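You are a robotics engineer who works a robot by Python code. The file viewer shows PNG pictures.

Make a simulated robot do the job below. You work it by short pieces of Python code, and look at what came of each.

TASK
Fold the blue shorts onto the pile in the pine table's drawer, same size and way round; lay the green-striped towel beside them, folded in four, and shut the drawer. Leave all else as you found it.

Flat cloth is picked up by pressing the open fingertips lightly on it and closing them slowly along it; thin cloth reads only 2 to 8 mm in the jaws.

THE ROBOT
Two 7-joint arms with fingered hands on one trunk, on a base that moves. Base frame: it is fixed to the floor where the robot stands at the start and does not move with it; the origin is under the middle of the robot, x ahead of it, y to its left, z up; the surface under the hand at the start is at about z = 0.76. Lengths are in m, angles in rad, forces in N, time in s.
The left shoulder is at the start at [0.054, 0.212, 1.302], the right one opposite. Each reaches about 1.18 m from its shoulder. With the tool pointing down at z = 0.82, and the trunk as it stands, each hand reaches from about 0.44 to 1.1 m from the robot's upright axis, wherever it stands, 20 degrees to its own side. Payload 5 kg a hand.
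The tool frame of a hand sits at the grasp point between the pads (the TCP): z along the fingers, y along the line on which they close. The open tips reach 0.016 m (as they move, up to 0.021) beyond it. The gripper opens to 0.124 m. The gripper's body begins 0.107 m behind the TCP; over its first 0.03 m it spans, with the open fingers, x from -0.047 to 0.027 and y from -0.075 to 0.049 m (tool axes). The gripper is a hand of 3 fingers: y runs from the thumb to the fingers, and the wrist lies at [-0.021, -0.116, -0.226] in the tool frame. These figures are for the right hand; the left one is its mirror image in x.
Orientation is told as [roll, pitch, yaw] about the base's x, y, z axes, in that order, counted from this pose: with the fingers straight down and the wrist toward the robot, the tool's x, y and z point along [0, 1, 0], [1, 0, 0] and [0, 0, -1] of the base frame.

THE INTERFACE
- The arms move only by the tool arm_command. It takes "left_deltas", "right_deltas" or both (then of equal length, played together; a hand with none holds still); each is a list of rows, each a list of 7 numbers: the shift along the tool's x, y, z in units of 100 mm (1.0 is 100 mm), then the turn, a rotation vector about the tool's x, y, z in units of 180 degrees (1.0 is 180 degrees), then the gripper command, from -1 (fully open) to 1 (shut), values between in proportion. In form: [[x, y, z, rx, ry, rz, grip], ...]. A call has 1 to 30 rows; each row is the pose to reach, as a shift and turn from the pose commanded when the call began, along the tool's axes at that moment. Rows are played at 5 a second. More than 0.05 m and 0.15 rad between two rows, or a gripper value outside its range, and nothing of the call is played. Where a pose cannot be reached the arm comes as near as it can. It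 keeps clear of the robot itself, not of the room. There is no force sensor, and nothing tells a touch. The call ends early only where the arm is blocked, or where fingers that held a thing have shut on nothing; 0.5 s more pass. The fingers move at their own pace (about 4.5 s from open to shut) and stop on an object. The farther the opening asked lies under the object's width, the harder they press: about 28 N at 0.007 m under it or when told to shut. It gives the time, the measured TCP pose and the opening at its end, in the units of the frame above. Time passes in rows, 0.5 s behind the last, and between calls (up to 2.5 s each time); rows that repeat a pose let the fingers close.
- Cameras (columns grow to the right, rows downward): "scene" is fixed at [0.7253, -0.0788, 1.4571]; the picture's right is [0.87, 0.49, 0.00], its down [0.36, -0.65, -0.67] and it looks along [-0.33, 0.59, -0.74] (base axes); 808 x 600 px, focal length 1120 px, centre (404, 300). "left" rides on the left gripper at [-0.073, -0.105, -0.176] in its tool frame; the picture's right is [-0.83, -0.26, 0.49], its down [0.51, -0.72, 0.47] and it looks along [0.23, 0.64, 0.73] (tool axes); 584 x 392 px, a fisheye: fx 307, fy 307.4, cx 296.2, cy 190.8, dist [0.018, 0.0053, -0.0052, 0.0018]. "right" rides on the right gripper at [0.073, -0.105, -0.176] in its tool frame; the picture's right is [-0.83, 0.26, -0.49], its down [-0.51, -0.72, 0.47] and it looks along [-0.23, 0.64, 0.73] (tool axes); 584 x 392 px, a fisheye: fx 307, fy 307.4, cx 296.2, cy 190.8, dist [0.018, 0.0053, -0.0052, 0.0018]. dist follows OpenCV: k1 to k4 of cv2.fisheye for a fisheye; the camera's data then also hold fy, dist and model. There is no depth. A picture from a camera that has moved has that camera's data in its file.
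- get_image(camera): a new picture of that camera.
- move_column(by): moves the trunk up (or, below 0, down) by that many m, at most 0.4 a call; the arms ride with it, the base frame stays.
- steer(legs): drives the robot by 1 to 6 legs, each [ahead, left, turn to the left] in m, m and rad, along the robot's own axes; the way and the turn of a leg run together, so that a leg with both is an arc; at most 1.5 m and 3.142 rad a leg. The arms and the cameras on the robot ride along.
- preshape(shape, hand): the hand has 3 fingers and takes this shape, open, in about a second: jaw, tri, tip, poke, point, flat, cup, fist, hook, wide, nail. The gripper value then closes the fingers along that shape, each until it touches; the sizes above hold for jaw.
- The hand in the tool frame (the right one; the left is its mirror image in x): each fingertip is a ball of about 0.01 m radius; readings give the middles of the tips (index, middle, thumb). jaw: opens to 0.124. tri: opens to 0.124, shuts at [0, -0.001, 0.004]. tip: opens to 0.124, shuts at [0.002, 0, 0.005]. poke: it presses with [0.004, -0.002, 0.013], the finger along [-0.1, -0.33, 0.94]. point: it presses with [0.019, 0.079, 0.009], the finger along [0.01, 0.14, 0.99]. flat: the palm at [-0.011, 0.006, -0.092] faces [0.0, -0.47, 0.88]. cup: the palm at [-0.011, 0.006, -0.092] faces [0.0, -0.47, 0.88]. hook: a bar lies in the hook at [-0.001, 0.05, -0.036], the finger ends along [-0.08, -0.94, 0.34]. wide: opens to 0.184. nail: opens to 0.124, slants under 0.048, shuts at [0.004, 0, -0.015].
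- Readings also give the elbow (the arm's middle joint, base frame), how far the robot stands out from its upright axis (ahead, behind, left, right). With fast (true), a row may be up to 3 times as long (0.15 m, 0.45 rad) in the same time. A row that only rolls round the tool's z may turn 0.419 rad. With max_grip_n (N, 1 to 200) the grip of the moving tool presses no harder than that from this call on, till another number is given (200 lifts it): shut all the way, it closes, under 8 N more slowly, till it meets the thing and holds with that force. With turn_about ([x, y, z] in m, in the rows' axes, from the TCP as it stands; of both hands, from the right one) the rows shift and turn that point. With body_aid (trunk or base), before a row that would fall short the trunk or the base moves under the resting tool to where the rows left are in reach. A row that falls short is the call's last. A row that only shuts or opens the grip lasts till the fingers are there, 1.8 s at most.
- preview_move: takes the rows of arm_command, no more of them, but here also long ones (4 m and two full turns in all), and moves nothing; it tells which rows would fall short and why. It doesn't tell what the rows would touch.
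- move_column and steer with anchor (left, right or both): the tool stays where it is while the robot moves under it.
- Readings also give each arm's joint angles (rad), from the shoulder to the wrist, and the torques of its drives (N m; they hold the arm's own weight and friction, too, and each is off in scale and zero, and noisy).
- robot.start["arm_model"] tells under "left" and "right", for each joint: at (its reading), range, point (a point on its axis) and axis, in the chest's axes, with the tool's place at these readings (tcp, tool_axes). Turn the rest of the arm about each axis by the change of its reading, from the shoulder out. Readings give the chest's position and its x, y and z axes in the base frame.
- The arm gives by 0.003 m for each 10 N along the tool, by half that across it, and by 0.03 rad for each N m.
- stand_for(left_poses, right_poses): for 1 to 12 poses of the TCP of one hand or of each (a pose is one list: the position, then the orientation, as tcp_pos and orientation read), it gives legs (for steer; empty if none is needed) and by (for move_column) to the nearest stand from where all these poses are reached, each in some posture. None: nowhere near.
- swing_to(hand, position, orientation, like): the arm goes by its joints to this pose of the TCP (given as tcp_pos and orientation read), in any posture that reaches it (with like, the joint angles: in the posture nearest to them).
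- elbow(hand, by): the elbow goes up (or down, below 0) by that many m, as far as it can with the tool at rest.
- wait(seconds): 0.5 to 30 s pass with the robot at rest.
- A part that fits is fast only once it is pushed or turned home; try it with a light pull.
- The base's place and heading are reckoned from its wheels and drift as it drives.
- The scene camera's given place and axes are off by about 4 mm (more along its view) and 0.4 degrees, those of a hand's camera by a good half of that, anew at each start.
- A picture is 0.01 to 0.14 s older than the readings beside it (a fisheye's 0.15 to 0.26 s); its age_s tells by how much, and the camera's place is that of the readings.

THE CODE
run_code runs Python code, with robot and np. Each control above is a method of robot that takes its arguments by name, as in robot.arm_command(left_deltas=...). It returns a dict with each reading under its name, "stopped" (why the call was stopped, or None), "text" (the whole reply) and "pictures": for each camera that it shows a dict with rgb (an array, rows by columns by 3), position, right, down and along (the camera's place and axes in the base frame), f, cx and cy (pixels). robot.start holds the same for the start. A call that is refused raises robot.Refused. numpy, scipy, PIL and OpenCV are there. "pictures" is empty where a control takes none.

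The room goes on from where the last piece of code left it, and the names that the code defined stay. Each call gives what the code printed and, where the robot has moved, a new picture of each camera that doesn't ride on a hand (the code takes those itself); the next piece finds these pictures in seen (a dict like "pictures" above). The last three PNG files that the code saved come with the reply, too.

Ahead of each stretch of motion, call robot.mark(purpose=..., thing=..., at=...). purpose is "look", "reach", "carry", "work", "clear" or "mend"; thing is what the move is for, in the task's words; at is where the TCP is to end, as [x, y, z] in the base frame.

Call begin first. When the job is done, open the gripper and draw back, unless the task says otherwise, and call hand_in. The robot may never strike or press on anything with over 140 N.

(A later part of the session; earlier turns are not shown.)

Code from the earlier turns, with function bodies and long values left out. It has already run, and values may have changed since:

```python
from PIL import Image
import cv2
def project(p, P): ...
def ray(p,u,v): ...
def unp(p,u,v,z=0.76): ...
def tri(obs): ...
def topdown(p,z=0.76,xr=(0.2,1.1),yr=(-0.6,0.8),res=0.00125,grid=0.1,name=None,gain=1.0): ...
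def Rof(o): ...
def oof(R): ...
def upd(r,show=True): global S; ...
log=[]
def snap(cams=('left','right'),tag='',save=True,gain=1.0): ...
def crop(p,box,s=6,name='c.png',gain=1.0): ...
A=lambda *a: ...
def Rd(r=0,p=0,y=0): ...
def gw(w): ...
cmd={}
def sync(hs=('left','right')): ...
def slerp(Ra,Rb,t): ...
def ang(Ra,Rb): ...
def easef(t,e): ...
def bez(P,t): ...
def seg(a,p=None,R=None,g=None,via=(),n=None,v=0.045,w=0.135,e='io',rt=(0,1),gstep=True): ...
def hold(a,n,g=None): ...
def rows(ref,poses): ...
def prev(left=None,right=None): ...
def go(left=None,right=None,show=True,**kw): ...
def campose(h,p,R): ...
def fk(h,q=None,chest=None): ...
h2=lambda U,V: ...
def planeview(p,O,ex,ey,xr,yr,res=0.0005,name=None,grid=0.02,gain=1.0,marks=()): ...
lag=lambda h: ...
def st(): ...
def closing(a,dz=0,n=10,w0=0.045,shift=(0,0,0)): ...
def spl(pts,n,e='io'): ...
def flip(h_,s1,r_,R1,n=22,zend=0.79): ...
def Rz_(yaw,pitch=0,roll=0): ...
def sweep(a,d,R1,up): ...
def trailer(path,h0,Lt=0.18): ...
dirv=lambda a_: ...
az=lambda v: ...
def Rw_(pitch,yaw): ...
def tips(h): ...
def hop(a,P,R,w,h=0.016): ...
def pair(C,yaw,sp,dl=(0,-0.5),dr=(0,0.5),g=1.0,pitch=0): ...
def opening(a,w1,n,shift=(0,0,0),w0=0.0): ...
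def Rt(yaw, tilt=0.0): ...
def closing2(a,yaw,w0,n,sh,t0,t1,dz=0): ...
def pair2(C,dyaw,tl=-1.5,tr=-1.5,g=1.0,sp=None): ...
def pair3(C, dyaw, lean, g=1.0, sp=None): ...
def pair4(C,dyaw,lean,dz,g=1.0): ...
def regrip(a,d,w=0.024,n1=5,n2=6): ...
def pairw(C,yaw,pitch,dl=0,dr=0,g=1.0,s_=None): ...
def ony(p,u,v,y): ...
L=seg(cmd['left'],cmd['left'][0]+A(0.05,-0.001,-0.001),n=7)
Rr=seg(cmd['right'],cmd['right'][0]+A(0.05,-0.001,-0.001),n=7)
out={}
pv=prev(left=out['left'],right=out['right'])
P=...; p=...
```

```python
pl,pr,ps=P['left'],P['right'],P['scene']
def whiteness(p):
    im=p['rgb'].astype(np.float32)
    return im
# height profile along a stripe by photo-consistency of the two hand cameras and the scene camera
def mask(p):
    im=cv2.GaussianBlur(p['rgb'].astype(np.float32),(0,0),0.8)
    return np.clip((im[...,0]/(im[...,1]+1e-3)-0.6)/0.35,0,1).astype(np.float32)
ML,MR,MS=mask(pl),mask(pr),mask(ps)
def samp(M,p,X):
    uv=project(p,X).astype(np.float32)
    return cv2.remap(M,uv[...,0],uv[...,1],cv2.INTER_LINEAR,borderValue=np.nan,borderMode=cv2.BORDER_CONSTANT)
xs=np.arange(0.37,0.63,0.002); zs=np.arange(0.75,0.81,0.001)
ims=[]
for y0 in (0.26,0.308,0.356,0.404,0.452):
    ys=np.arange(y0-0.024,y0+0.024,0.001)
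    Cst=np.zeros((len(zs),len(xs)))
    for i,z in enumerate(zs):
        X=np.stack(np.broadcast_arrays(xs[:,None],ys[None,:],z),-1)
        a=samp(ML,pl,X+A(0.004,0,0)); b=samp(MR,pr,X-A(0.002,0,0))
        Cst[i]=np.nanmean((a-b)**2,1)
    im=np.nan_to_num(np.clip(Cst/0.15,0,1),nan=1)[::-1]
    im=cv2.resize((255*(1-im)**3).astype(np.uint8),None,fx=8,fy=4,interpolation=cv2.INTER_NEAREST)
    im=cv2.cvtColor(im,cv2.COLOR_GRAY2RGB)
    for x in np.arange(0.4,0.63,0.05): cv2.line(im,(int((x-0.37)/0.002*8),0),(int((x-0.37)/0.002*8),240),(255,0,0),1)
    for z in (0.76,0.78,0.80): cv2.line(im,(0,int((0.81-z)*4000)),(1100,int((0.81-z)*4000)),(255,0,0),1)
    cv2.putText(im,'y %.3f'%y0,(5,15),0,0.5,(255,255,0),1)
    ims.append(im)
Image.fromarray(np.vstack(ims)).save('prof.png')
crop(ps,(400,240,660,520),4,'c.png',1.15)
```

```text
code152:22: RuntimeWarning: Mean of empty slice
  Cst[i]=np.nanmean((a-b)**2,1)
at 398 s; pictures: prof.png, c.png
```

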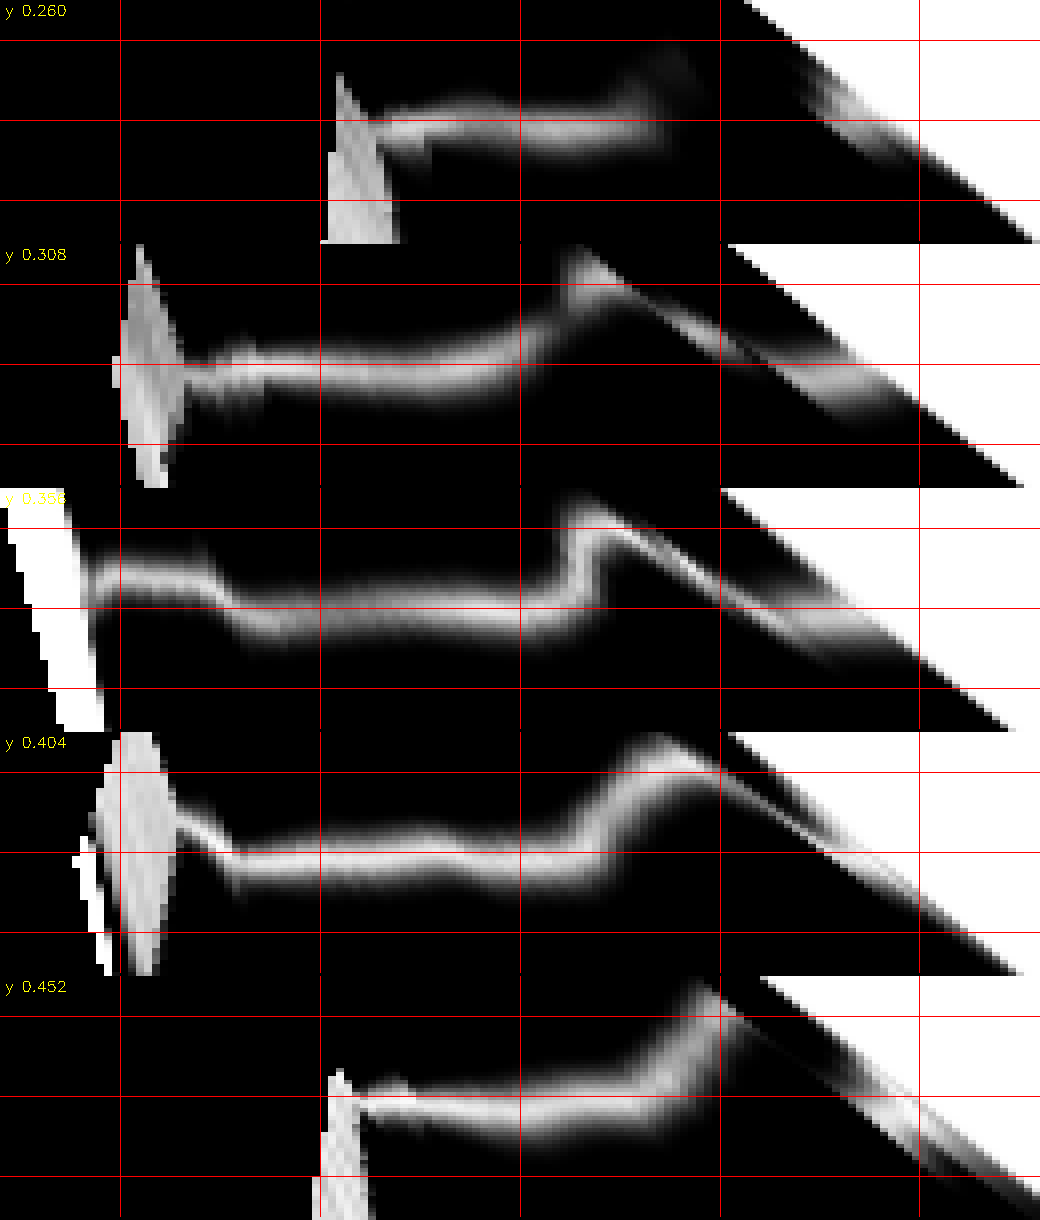

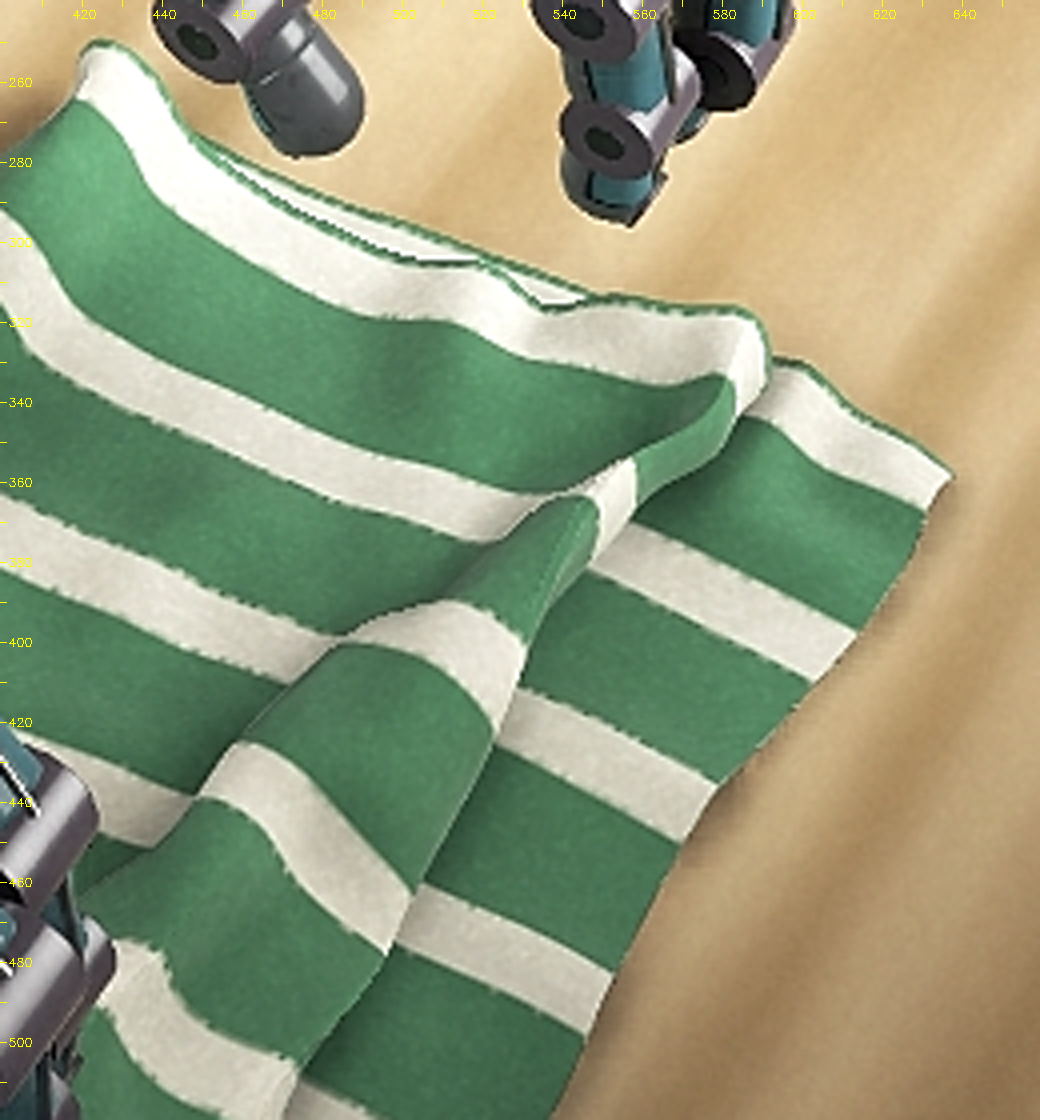

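```python
out={}
tg={'left':A(0.43,0.462,0.822),'right':A(0.41,0.246,0.822)}
for h in ('left','right'):
    a=cmd[h]
    out[h]=seg(a,tg[h],Rt(-3,-3),gw(0.05),via=[A(tg[h][0]+0.02,tg[h][1],0.85)],n=8)
pv=prev(left=out['left'],right=out['right'])
if 'every row' in pv['text']:
    robot.mark(purpose='reach',thing='green-striped towel',at=[0.42,0.354,0.822])
    go(left=out['left'],right=out['right']); st()
    P=snap(['scene','left','right'],'c7',True)
    p=P['scene']; topdown(p,0.766,(0.28,0.68),(0.12,0.60),0.0005,0.05,'td.png')
```

```text
every row is in reach
left fingertips at the last pose, as now bent (base frame): [[0.465, 0.451, 0.819], [0.465, 0.476, 0.819], [0.394, 0.464, 0.816]]
right fingertips at the last pose, as now bent (base frame): [[0.445, 0.254, 0.819], [0.443, 0.23, 0.819], [0.374, 0.248, 0.817]]
t 399.6 stopped: None
  left [0.43, 0.4621, 0.8225] [-0.004, -0.052, -0.049] w 0.0491 elb [0.062, 0.862, 1.0441]
  right [0.4104, 0.2459, 0.8231] [-0.002, -0.053, -0.05] w 0.0482 elb [0.0381, -0.12, 1.157]
  base [-0.3316, 0.4254, 0.004] chest [-0.2936, 0.4259, 1.3092] trunk [-0.49, 0.073] out [0.84, 0.26, 0.53, 0.63]
left lag mm [0.  0.1 0.5] rot [-0.004  0.001  0.003] w 0.0491 [[-0.0091, 0.0347, 0.0047], [0.0159, 0.0344, 0.0052], [0.0, -0.0359, 0.0037]] [41.29, 2.08, 16.62, 7.49, -1.01, 0.89, 0.02]
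right lag mm [ 0.4 -0.1  1.1] rot [-0.002 -0.001  0.002] w 0.0482 [[0.0091, 0.0339, 0.005], [-0.0154, 0.0347, 0.0052], [-0.0001, -0.0359, 0.0039]] [35.61, 5.34, 16.12, 7.11, -1.01, 0.05, 0.02]
at 400 s; pictures: scene, leftc7.png, rightc7.png, td.png
```

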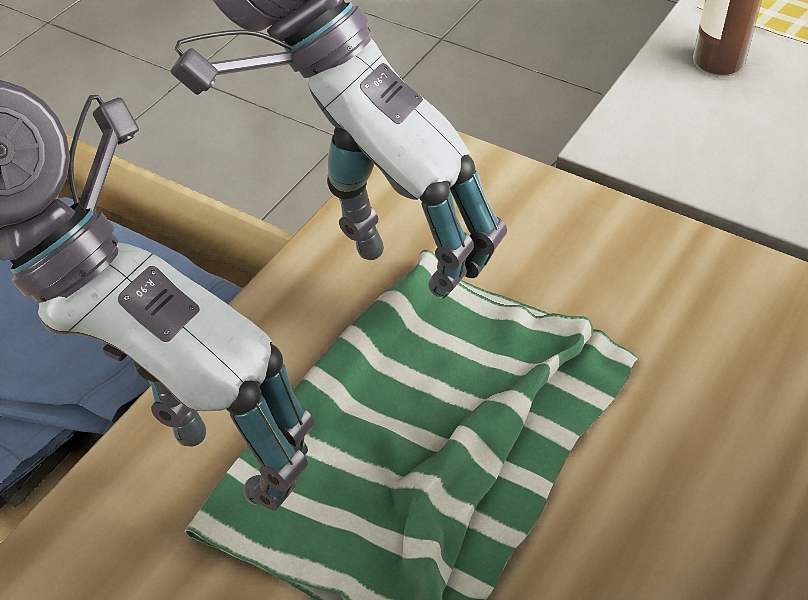

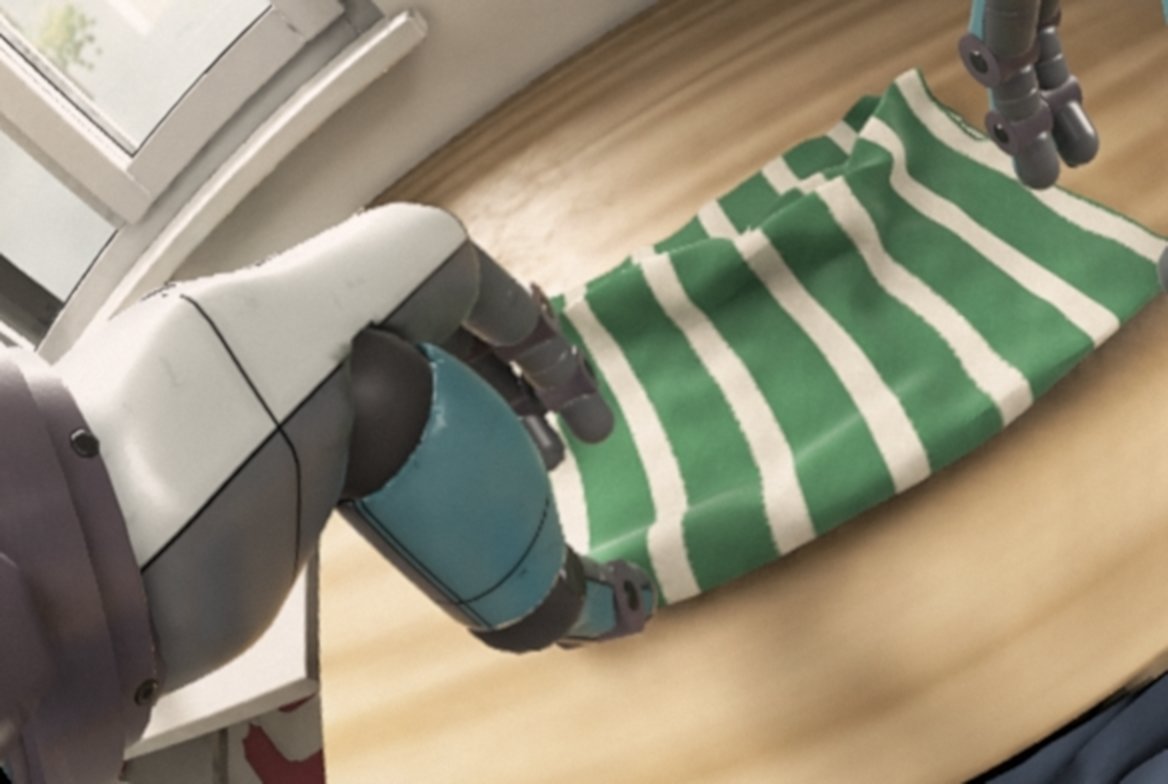

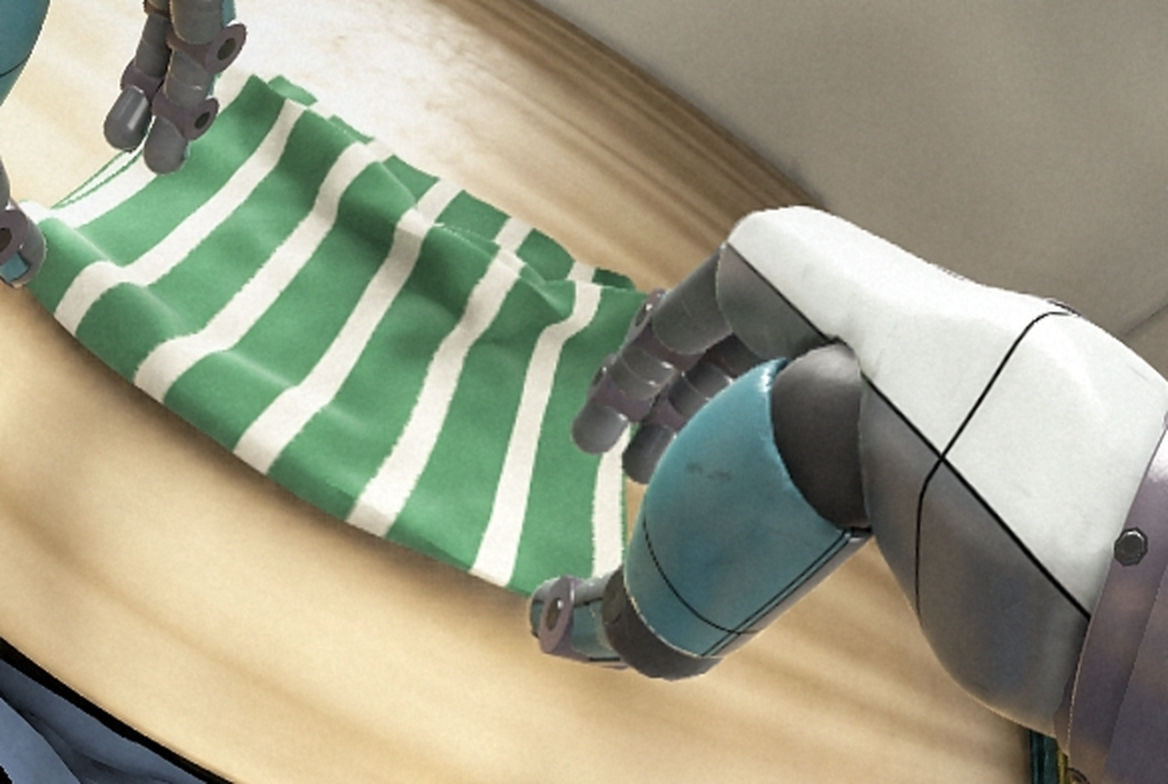

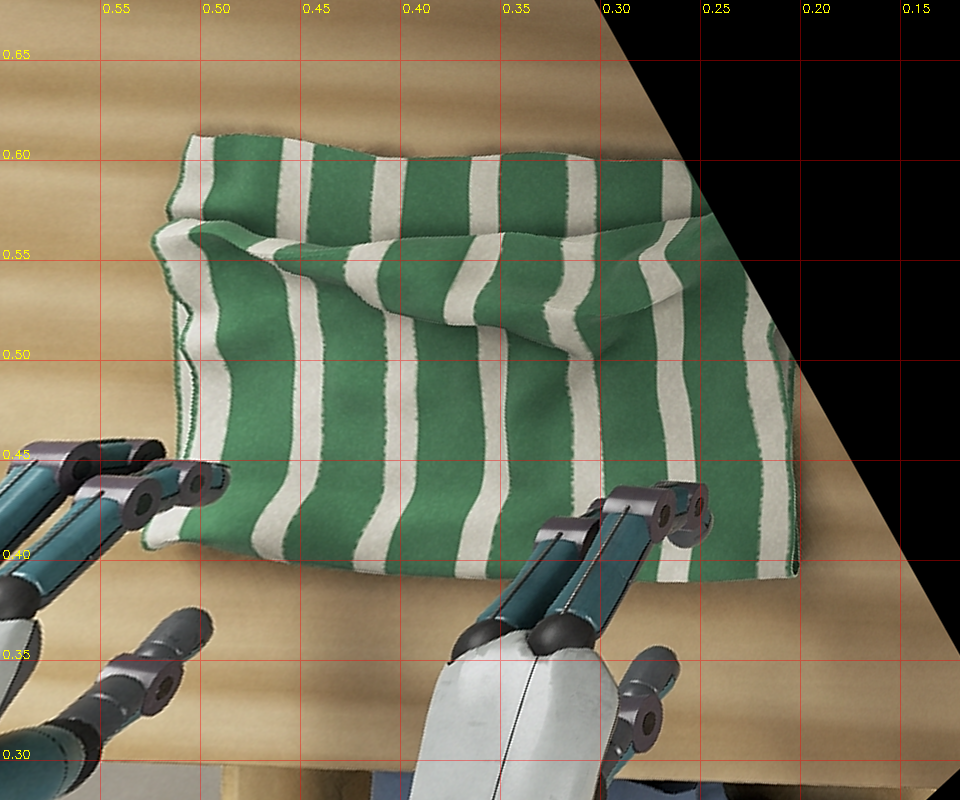

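```python
pl,pr,ps=P['left'],P['right'],P['scene']
for nm,a,b in [('s6',(683,599),(64,324)),('s5',(798,545),(148,392)),('s4',(912,484),(250,463)),('s3',(1017,414),(367,529)),('s2',(1106,337),(491,579))]:
    print(nm,tri([(pl,*h2(*a)),(pr,*h2(*b))]), 'L',[np.round(unp(pl,*h2(*a),z),3) for z in (0.77,0.78)],'R',[np.round(unp(pr,*h2(*b),z),3) for z in (0.77,0.78)])
for t,o in log[-60:]:
    pass
print([t for t,o in log][-70:])
```

```text
s6 (array([0.396, 0.454, 0.784]), [0.0026581071276251364, 0.0026581071276250553]) L [array([0.404, 0.458, 0.77 ]), array([0.4  , 0.455, 0.78 ])] R [array([0.399, 0.463, 0.77 ]), array([0.395, 0.456, 0.78 ])]
s5 (array([0.392, 0.408, 0.785]), [0.0029131992457939685, 0.002913199245793797]) L [array([0.4  , 0.408, 0.77 ]), array([0.396, 0.408, 0.78 ])] R [array([0.395, 0.413, 0.77 ]), array([0.39 , 0.409, 0.78 ])]
s4 (array([0.39 , 0.362, 0.78 ]), [0.0027867484964391527, 0.0027867484964391206]) L [array([0.397, 0.36 , 0.77 ]), array([0.393, 0.361, 0.78 ])] R [array([0.391, 0.363, 0.77 ]), array([0.387, 0.362, 0.78 ])]
s3 (array([0.39 , 0.313, 0.775]), [0.0026934434940528956, 0.002693443494052922]) L [array([0.395, 0.31 , 0.77 ]), array([0.391, 0.314, 0.78 ])] R [array([0.39 , 0.312, 0.77 ]), array([0.386, 0.313, 0.78 ])]
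s2 (array([0.393, 0.261, 0.775]), [0.002211634179165459, 0.0022116341791655705]) L [array([0.397, 0.257, 0.77 ]), array([0.394, 0.263, 0.78 ])] R [array([0.393, 0.26 , 0.77 ]), array([0.389, 0.263, 0.78 ])]
['22', '23', '24', '25', '26', '27', '28', '29', '30', '31', '32', '33', '34', '35', '36', '37', '38', '39', '40', '41', '42', '43', '44', '45', '46', '47', 'p48', '49', '50', '51', '52', '53', '54', '55', '56', '57', '58', '59', '60', '61', '62', '63', '64', '65', '66', '67', '68', '69', '70', '71', '72', '73', '74', '75', '76', '77', '78', '79', '80', '81', '82', '83', 'c0', 'c1', 'c2', 'c3', 'c4', 'c5', 'c6', 'c7']
at 400 s; pictures: none, as the robot has not moved
```

```python
out={}
tg={'left':A(0.422,0.462,0.7745),'right':A(0.413,0.246,0.772)}
for h in ('left','right'):
    a=cmd[h]
    s1=seg(a,tg[h],Rt(-3,-2),gw(0.05),n=6)
    s2=closing2(s1[-1],-3,0.05,12,0.012,-2,-2.5)
    b=s2[-1]
    s3=seg(b,b[0]+A(0.022,0,0.05),n=6)
    out[h]=s1+s2+s3
pv=prev(left=out['left'],right=out['right'])
if 'every row' in pv['text']:
    robot.mark(purpose='reach',thing='green-striped towel',at=[0.418,0.354,0.773])
    go(left=out['left'][:20],right=out['right'][:20]); st()
    P=snap(['scene','left','right'],'c8',True)
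```

```text
every row is in reach
left fingertips at the last pose, as now bent (base frame): [[0.491, 0.45, 0.821], [0.491, 0.475, 0.821], [0.42, 0.463, 0.819]]
right fingertips at the last pose, as now bent (base frame): [[0.482, 0.253, 0.819], [0.48, 0.229, 0.819], [0.411, 0.248, 0.817]]
t 404.2 stopped: None
  left [0.4332, 0.4608, 0.7761] [-0.002, -0.042, -0.051] w 0.0067 elb [0.0561, 0.8499, 1.029]
  right [0.4245, 0.2456, 0.7739] [0.002, -0.042, -0.051] w 0.0056 elb [0.0459, -0.103, 1.1392]
  base [-0.3316, 0.4254, 0.004] chest [-0.2947, 0.4258, 1.3098] trunk [-0.49, 0.073] out [0.82, 0.26, 0.52, 0.61]
left lag mm [-0.8 -0.6  1.6] rot [-0.002  0.002  0.001] w 0.0067 [[-0.0086, 0.0133, 0.0042], [0.0163, 0.0095, 0.0031], [-0.0016, -0.0054, 0.0015]] [39.72, 3.19, 15.0, 7.88, -0.6, 0.6, 0.11]
right lag mm [-0.5  0.2  1.9] rot [0.002 0.002 0.001] w 0.0056 [[0.0093, 0.011, 0.0038], [-0.0156, 0.008, 0.0024], [0.0021, -0.0053, 0.0012]] [34.15, 5.56, 14.36, 6.44, -0.8, 0.13, 0.09]
at 405 s; pictures: scene, scenec8.png, leftc8.png, rightc8.png
```

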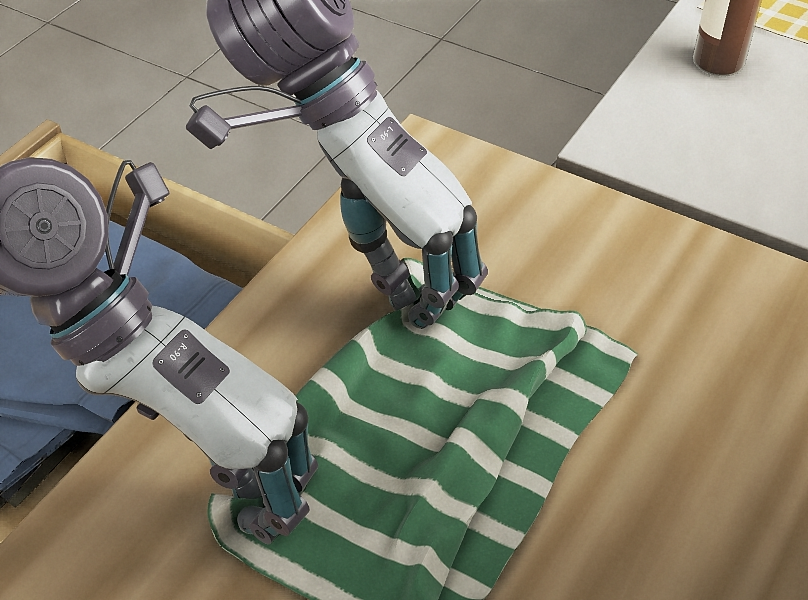

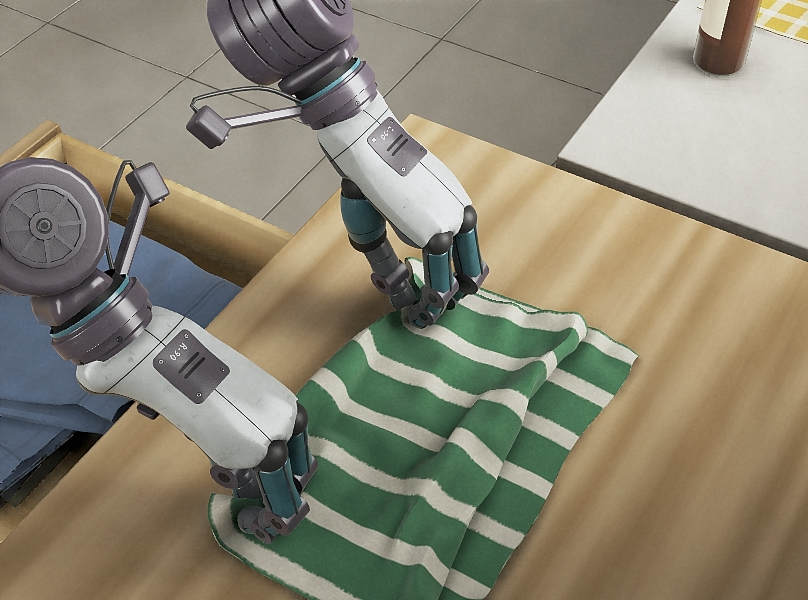

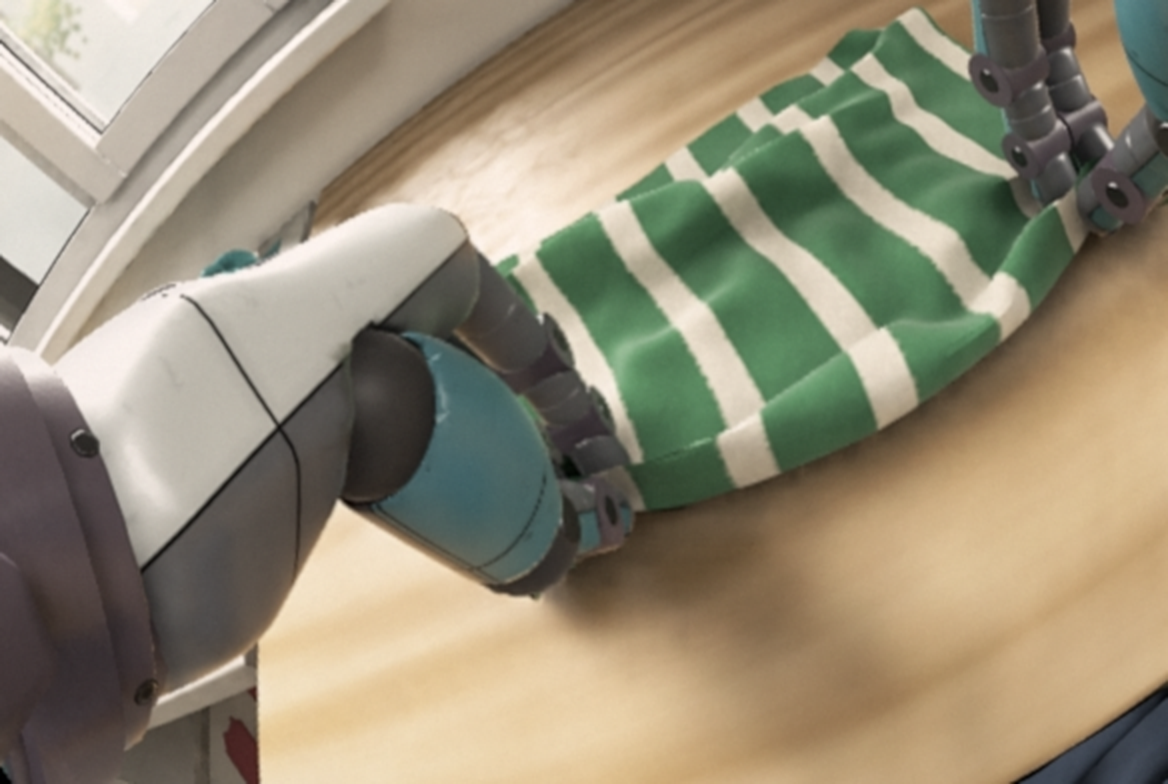

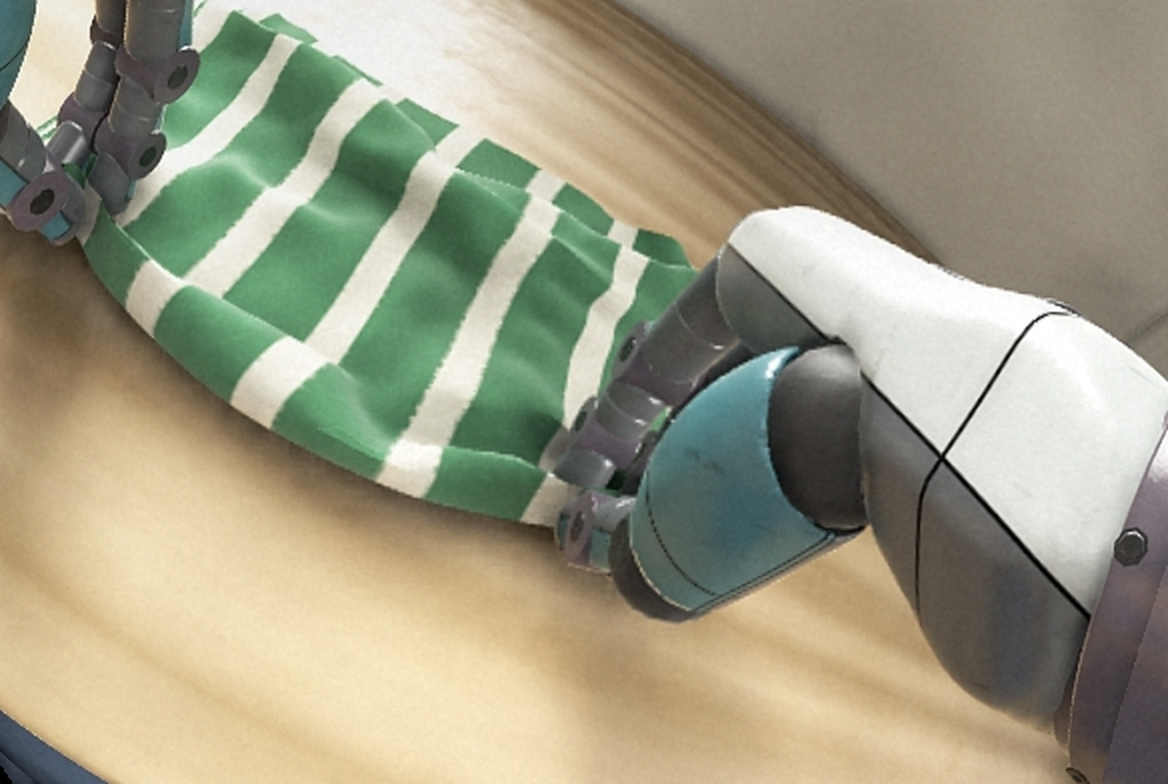

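```python
out={}
tg={'left':A(0.612,0.466,1.012),'right':A(0.605,0.251,1.010)}
for h in ('left','right'):
    a=cmd[h]
    out[h]=seg(a,tg[h],Rt(-2,-4),1.0,via=[a[0]+A(0.02,0,0.10),tg[h]-A(0.08,0,0.04)],n=18)
pv=prev(left=out['left'],right=out['right'])
if 'every row' in pv['text']:
    robot.mark(purpose='work',thing='green-striped towel',at=[0.608,0.358,1.01])
    go(left=out['left'],right=out['right']); st()
    P=snap(['scene','left','right'],'c9',True)
```

```text
every row is in reach
left fingertips at the last pose, as now bent (base frame): [[0.625, 0.457, 1.009], [0.62, 0.48, 1.011], [0.606, 0.464, 1.01]]
right fingertips at the last pose, as now bent (base frame): [[0.617, 0.26, 1.007], [0.613, 0.236, 1.008], [0.6, 0.253, 1.009]]
t 408.9 stopped: None
  left [0.6122, 0.4656, 1.0125] [-0.001, -0.075, -0.035] w 0.0045 elb [0.1569, 0.7859, 1.155]
  right [0.6051, 0.2507, 1.0103] [0.002, -0.068, -0.038] w 0.005 elb [0.127, -0.0409, 1.243]
  base [-0.3316, 0.4254, 0.004] chest [-0.2935, 0.4257, 1.309] trunk [-0.49, 0.073] out [1.0, 0.26, 0.46, 0.55]
left lag mm [ 0.2 -0.4  0.5] rot [-0.001 -0.005 -0.   ] w 0.0045 [[-0.0086, 0.0133, 0.0042], [0.016, 0.0065, 0.0018], [-0.002, -0.0061, 0.0027]] [52.23, 1.16, 17.04, 6.48, -0.83, 1.23, 0.08]
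right lag mm [ 0.1 -0.3  0.3] rot [ 0.002  0.002 -0.003] w 0.005 [[0.0093, 0.011, 0.0038], [-0.0158, 0.0073, 0.0011], [0.0021, -0.0053, 0.0012]] [46.27, 1.8, 17.0, 2.56, -1.04, 0.52, 0.19]
at 410 s; pictures: scene, scenec9.png, leftc9.png, rightc9.png
```

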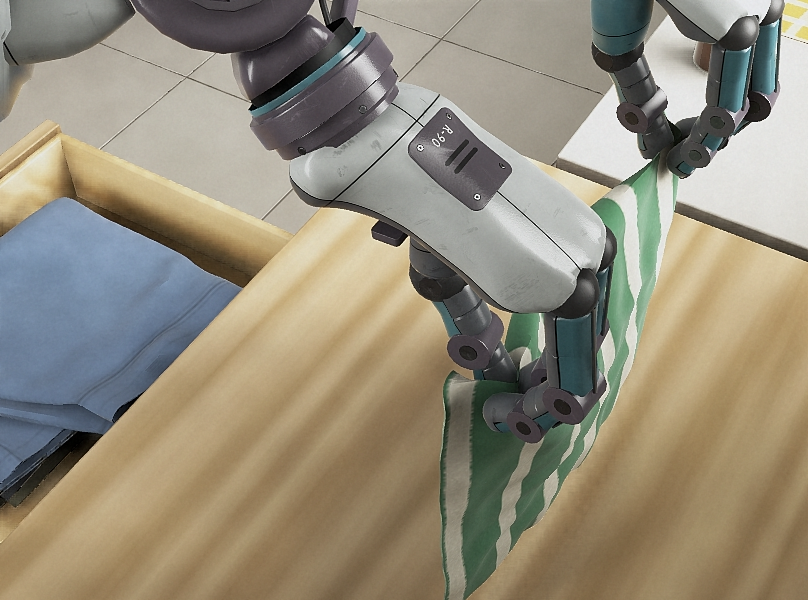

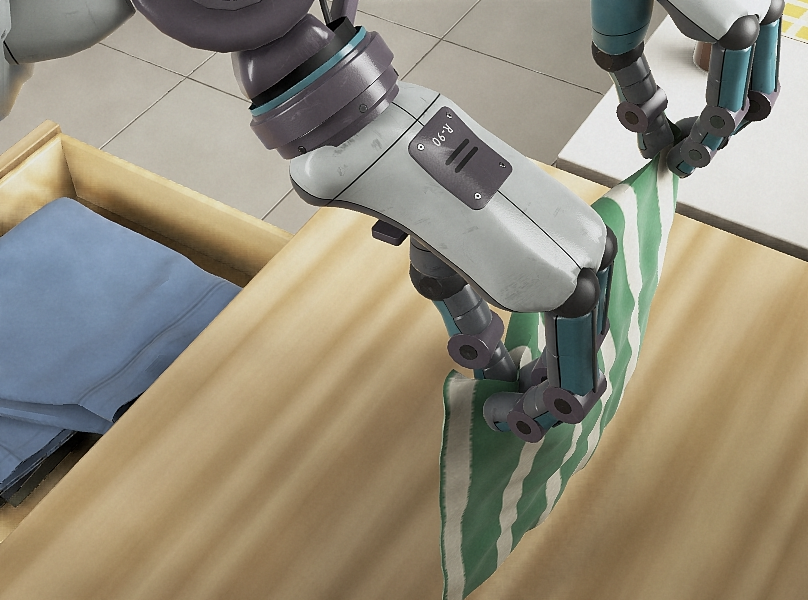

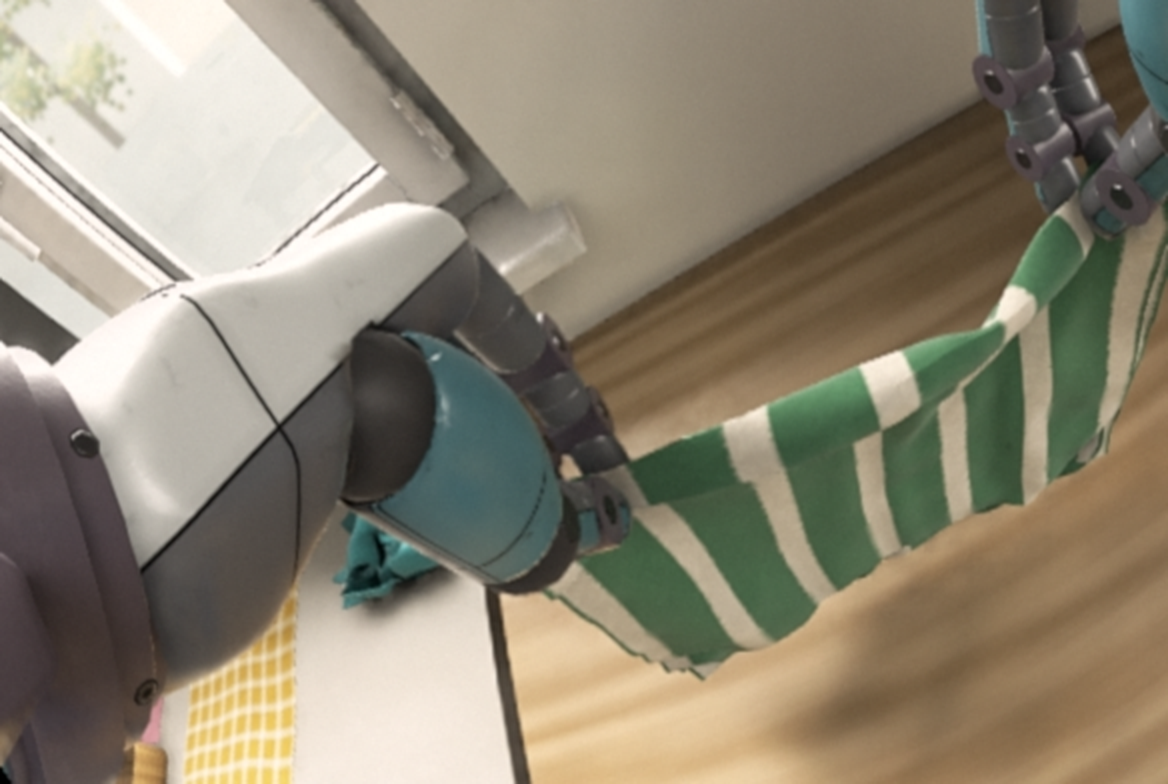

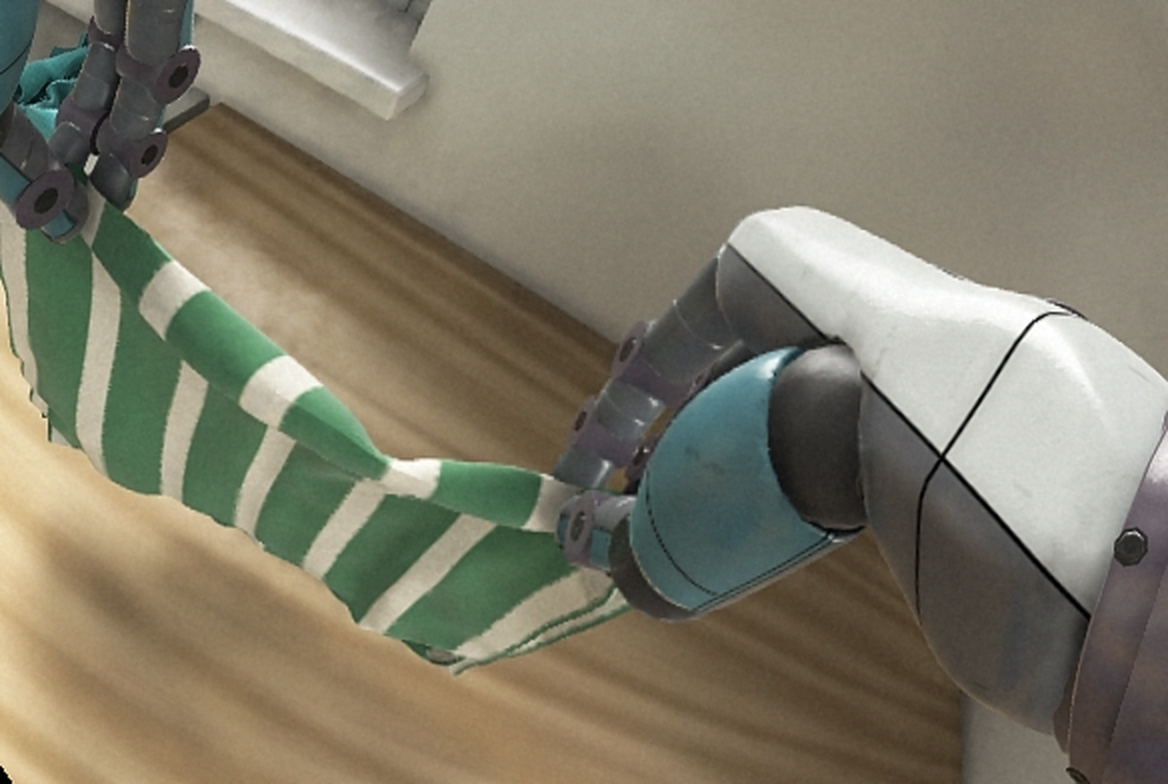

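```python
pl,pr,ps=P['left'],P['right'],P['scene']
for nm,a,b in [('s6',(755,647),(92,456)),('s5',(826,597),(171,499)),('s4',(890,555),(243,530)),('s3',(960,519),(313,573)),('s2',(1033,500),(368,627))]:
    print(nm,tri([(pl,*h2(*a)),(pr,*h2(*b))]))
crop(pr,(160,260,330,350),6,'c.png',1.2)
crop(pl,(470,150,584,280),7,'c2.png',1.2)
crop(ps,(420,400,620,600),5,'c3.png',1.2)
```

```text
s6 (array([0.585, 0.462, 0.859]), [0.0018365076770606175, 0.0018365076770604446])
s5 (array([0.596, 0.418, 0.837]), [0.0031183502308314293, 0.003118350230831404])
s4 (array([0.603, 0.375, 0.826]), [0.0015109437283517431, 0.0015109437283518674])
s3 (array([0.602, 0.328, 0.819]), [0.0007562191580716134, 0.0007562191580716947])
s2 (array([0.585, 0.287, 0.824]), [0.00023162473916753644, 0.0002316247391675782])
at 410 s; pictures: c.png, c2.png, c3.png
```

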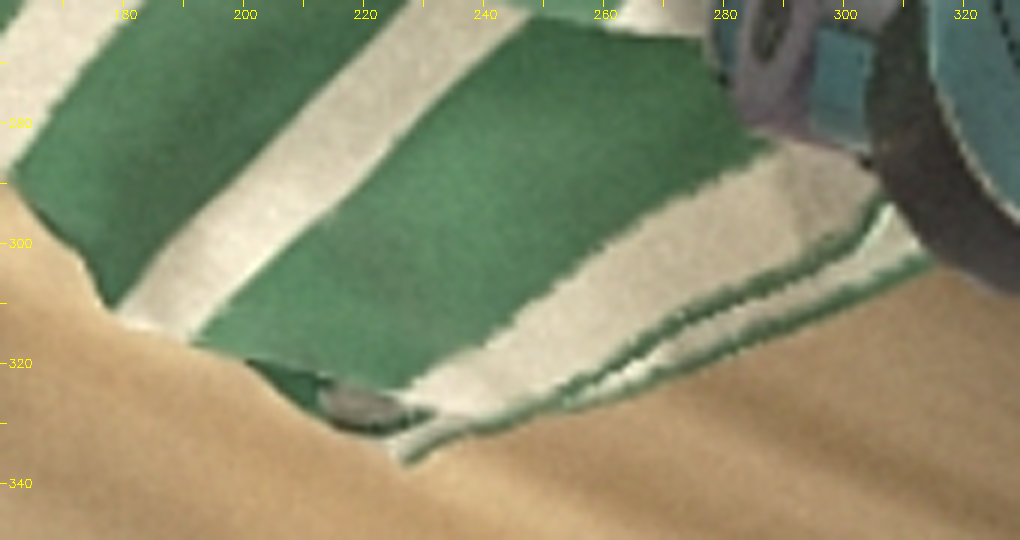

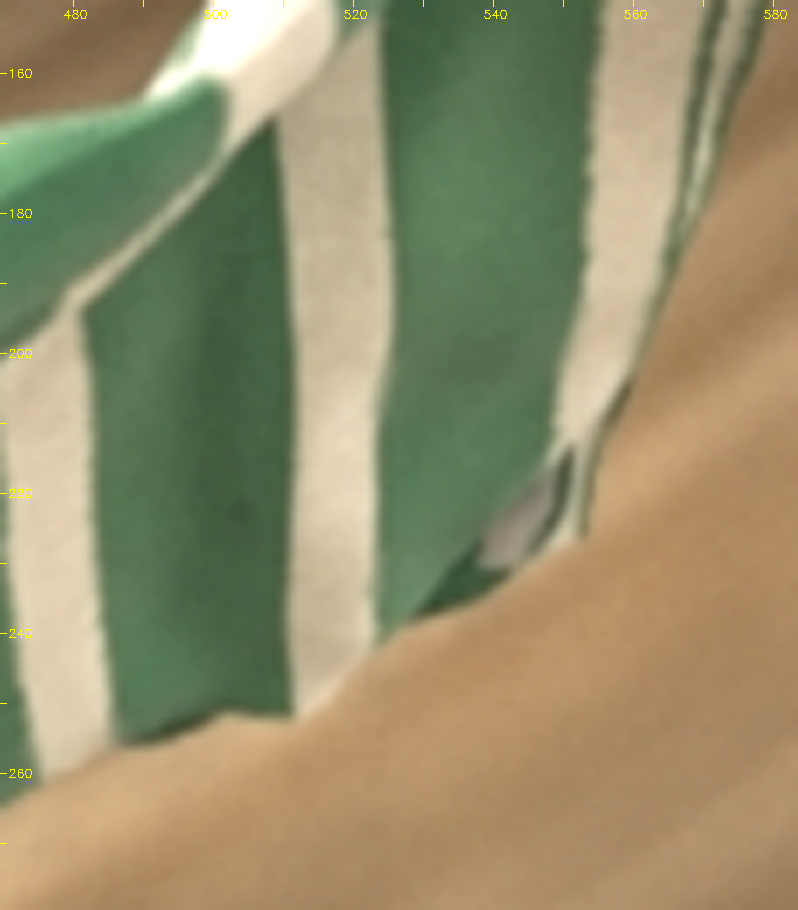

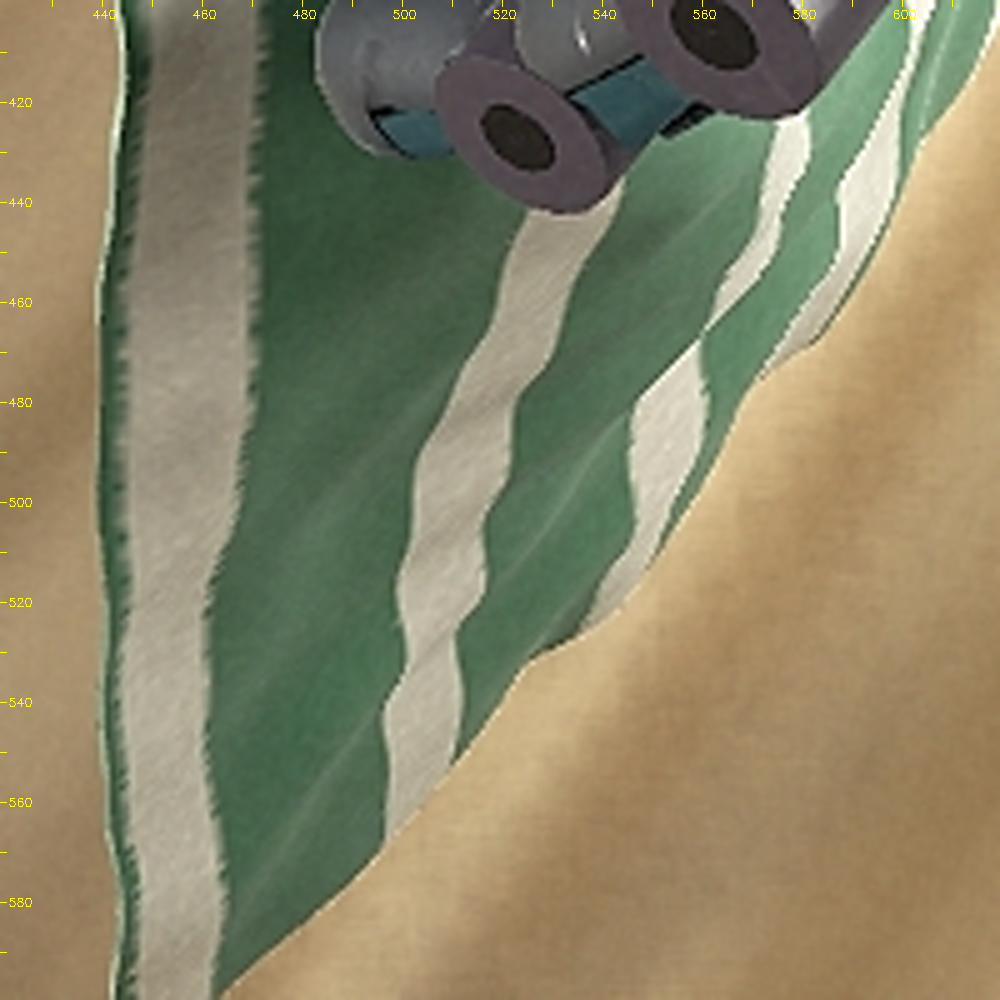

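```python
f=spl([(0.6085,0.3585,1.011),(0.60,0.3585,0.966),(0.56,0.358,0.926),(0.48,0.357,0.862),(0.415,0.356,0.812),(0.385,0.356,0.790)],0)
d=(cmd['left'][0]-cmd['right'][0])/2
n=24; L=[];Rr=[]
for i in range(1,n+1):
    e=easef(i/n,'io'); t=-4+16*np.clip((e-0.5)/0.5,0,1)
    dd=d+A(0.002,0.001,0)*e
    L.append((f(e)+dd,Rt(-2,t),1.0)); Rr.append((f(e)-dd,Rt(-2,t),1.0))
print(Rt(-2,12)[:,2])
pv=prev(left=L,right=Rr)
if 'every row' in pv['text']:
    robot.mark(purpose='work',thing='green-striped towel',at=[0.385,0.356,0.79])
    go(left=L,right=Rr); st()
    P=snap(['scene','left','right'],'c10',True)
    p=P['scene']; topdown(p,0.766,(0.28,0.68),(0.12,0.60),0.0005,0.05,'td.png')
```

```text
[-0.208  0.007 -0.978]
every row is in reach
left fingertips at the last pose, as now bent (base frame): [[0.402, 0.456, 0.785], [0.397, 0.48, 0.788], [0.384, 0.462, 0.791]]
right fingertips at the last pose, as now bent (base frame): [[0.39, 0.256, 0.784], [0.386, 0.232, 0.786], [0.375, 0.25, 0.79]]
t 415.2 stopped: None
  left [0.3902, 0.4639, 0.7913] [-0.001, 0.21, -0.033] w 0.0046 elb [0.0679, 0.8492, 1.043]
  right [0.3793, 0.2473, 0.7892] [0.0, 0.209, -0.031] w 0.005 elb [0.052, -0.1071, 1.163]
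  base [-0.3316, 0.4254, 0.004] chest [-0.2943, 0.4257, 1.3102] trunk [-0.49, 0.073] out [0.79, 0.26, 0.52, 0.62]
left lag mm [-0.3 -0.6  0.3] rot [-0.001  0.001  0.002] w 0.0046 [[-0.0086, 0.0133, 0.0042], [0.015, 0.0069, 0.0022], [-0.002, -0.0061, 0.0027]] [41.22, 1.85, 15.95, 7.55, -0.47, 0.81, 0.07]
right lag mm [-0.2 -0.2  0.2] rot [-0.    -0.     0.004] w 0.005 [[0.0093, 0.011, 0.0038], [-0.0158, 0.0073, 0.0011], [0.0021, -0.0053, 0.0012]] [36.7, 4.55, 16.5, 5.98, -0.7, 0.29, -0.08]
at 415 s; pictures: scene, leftc10.png, rightc10.png, td.png
```

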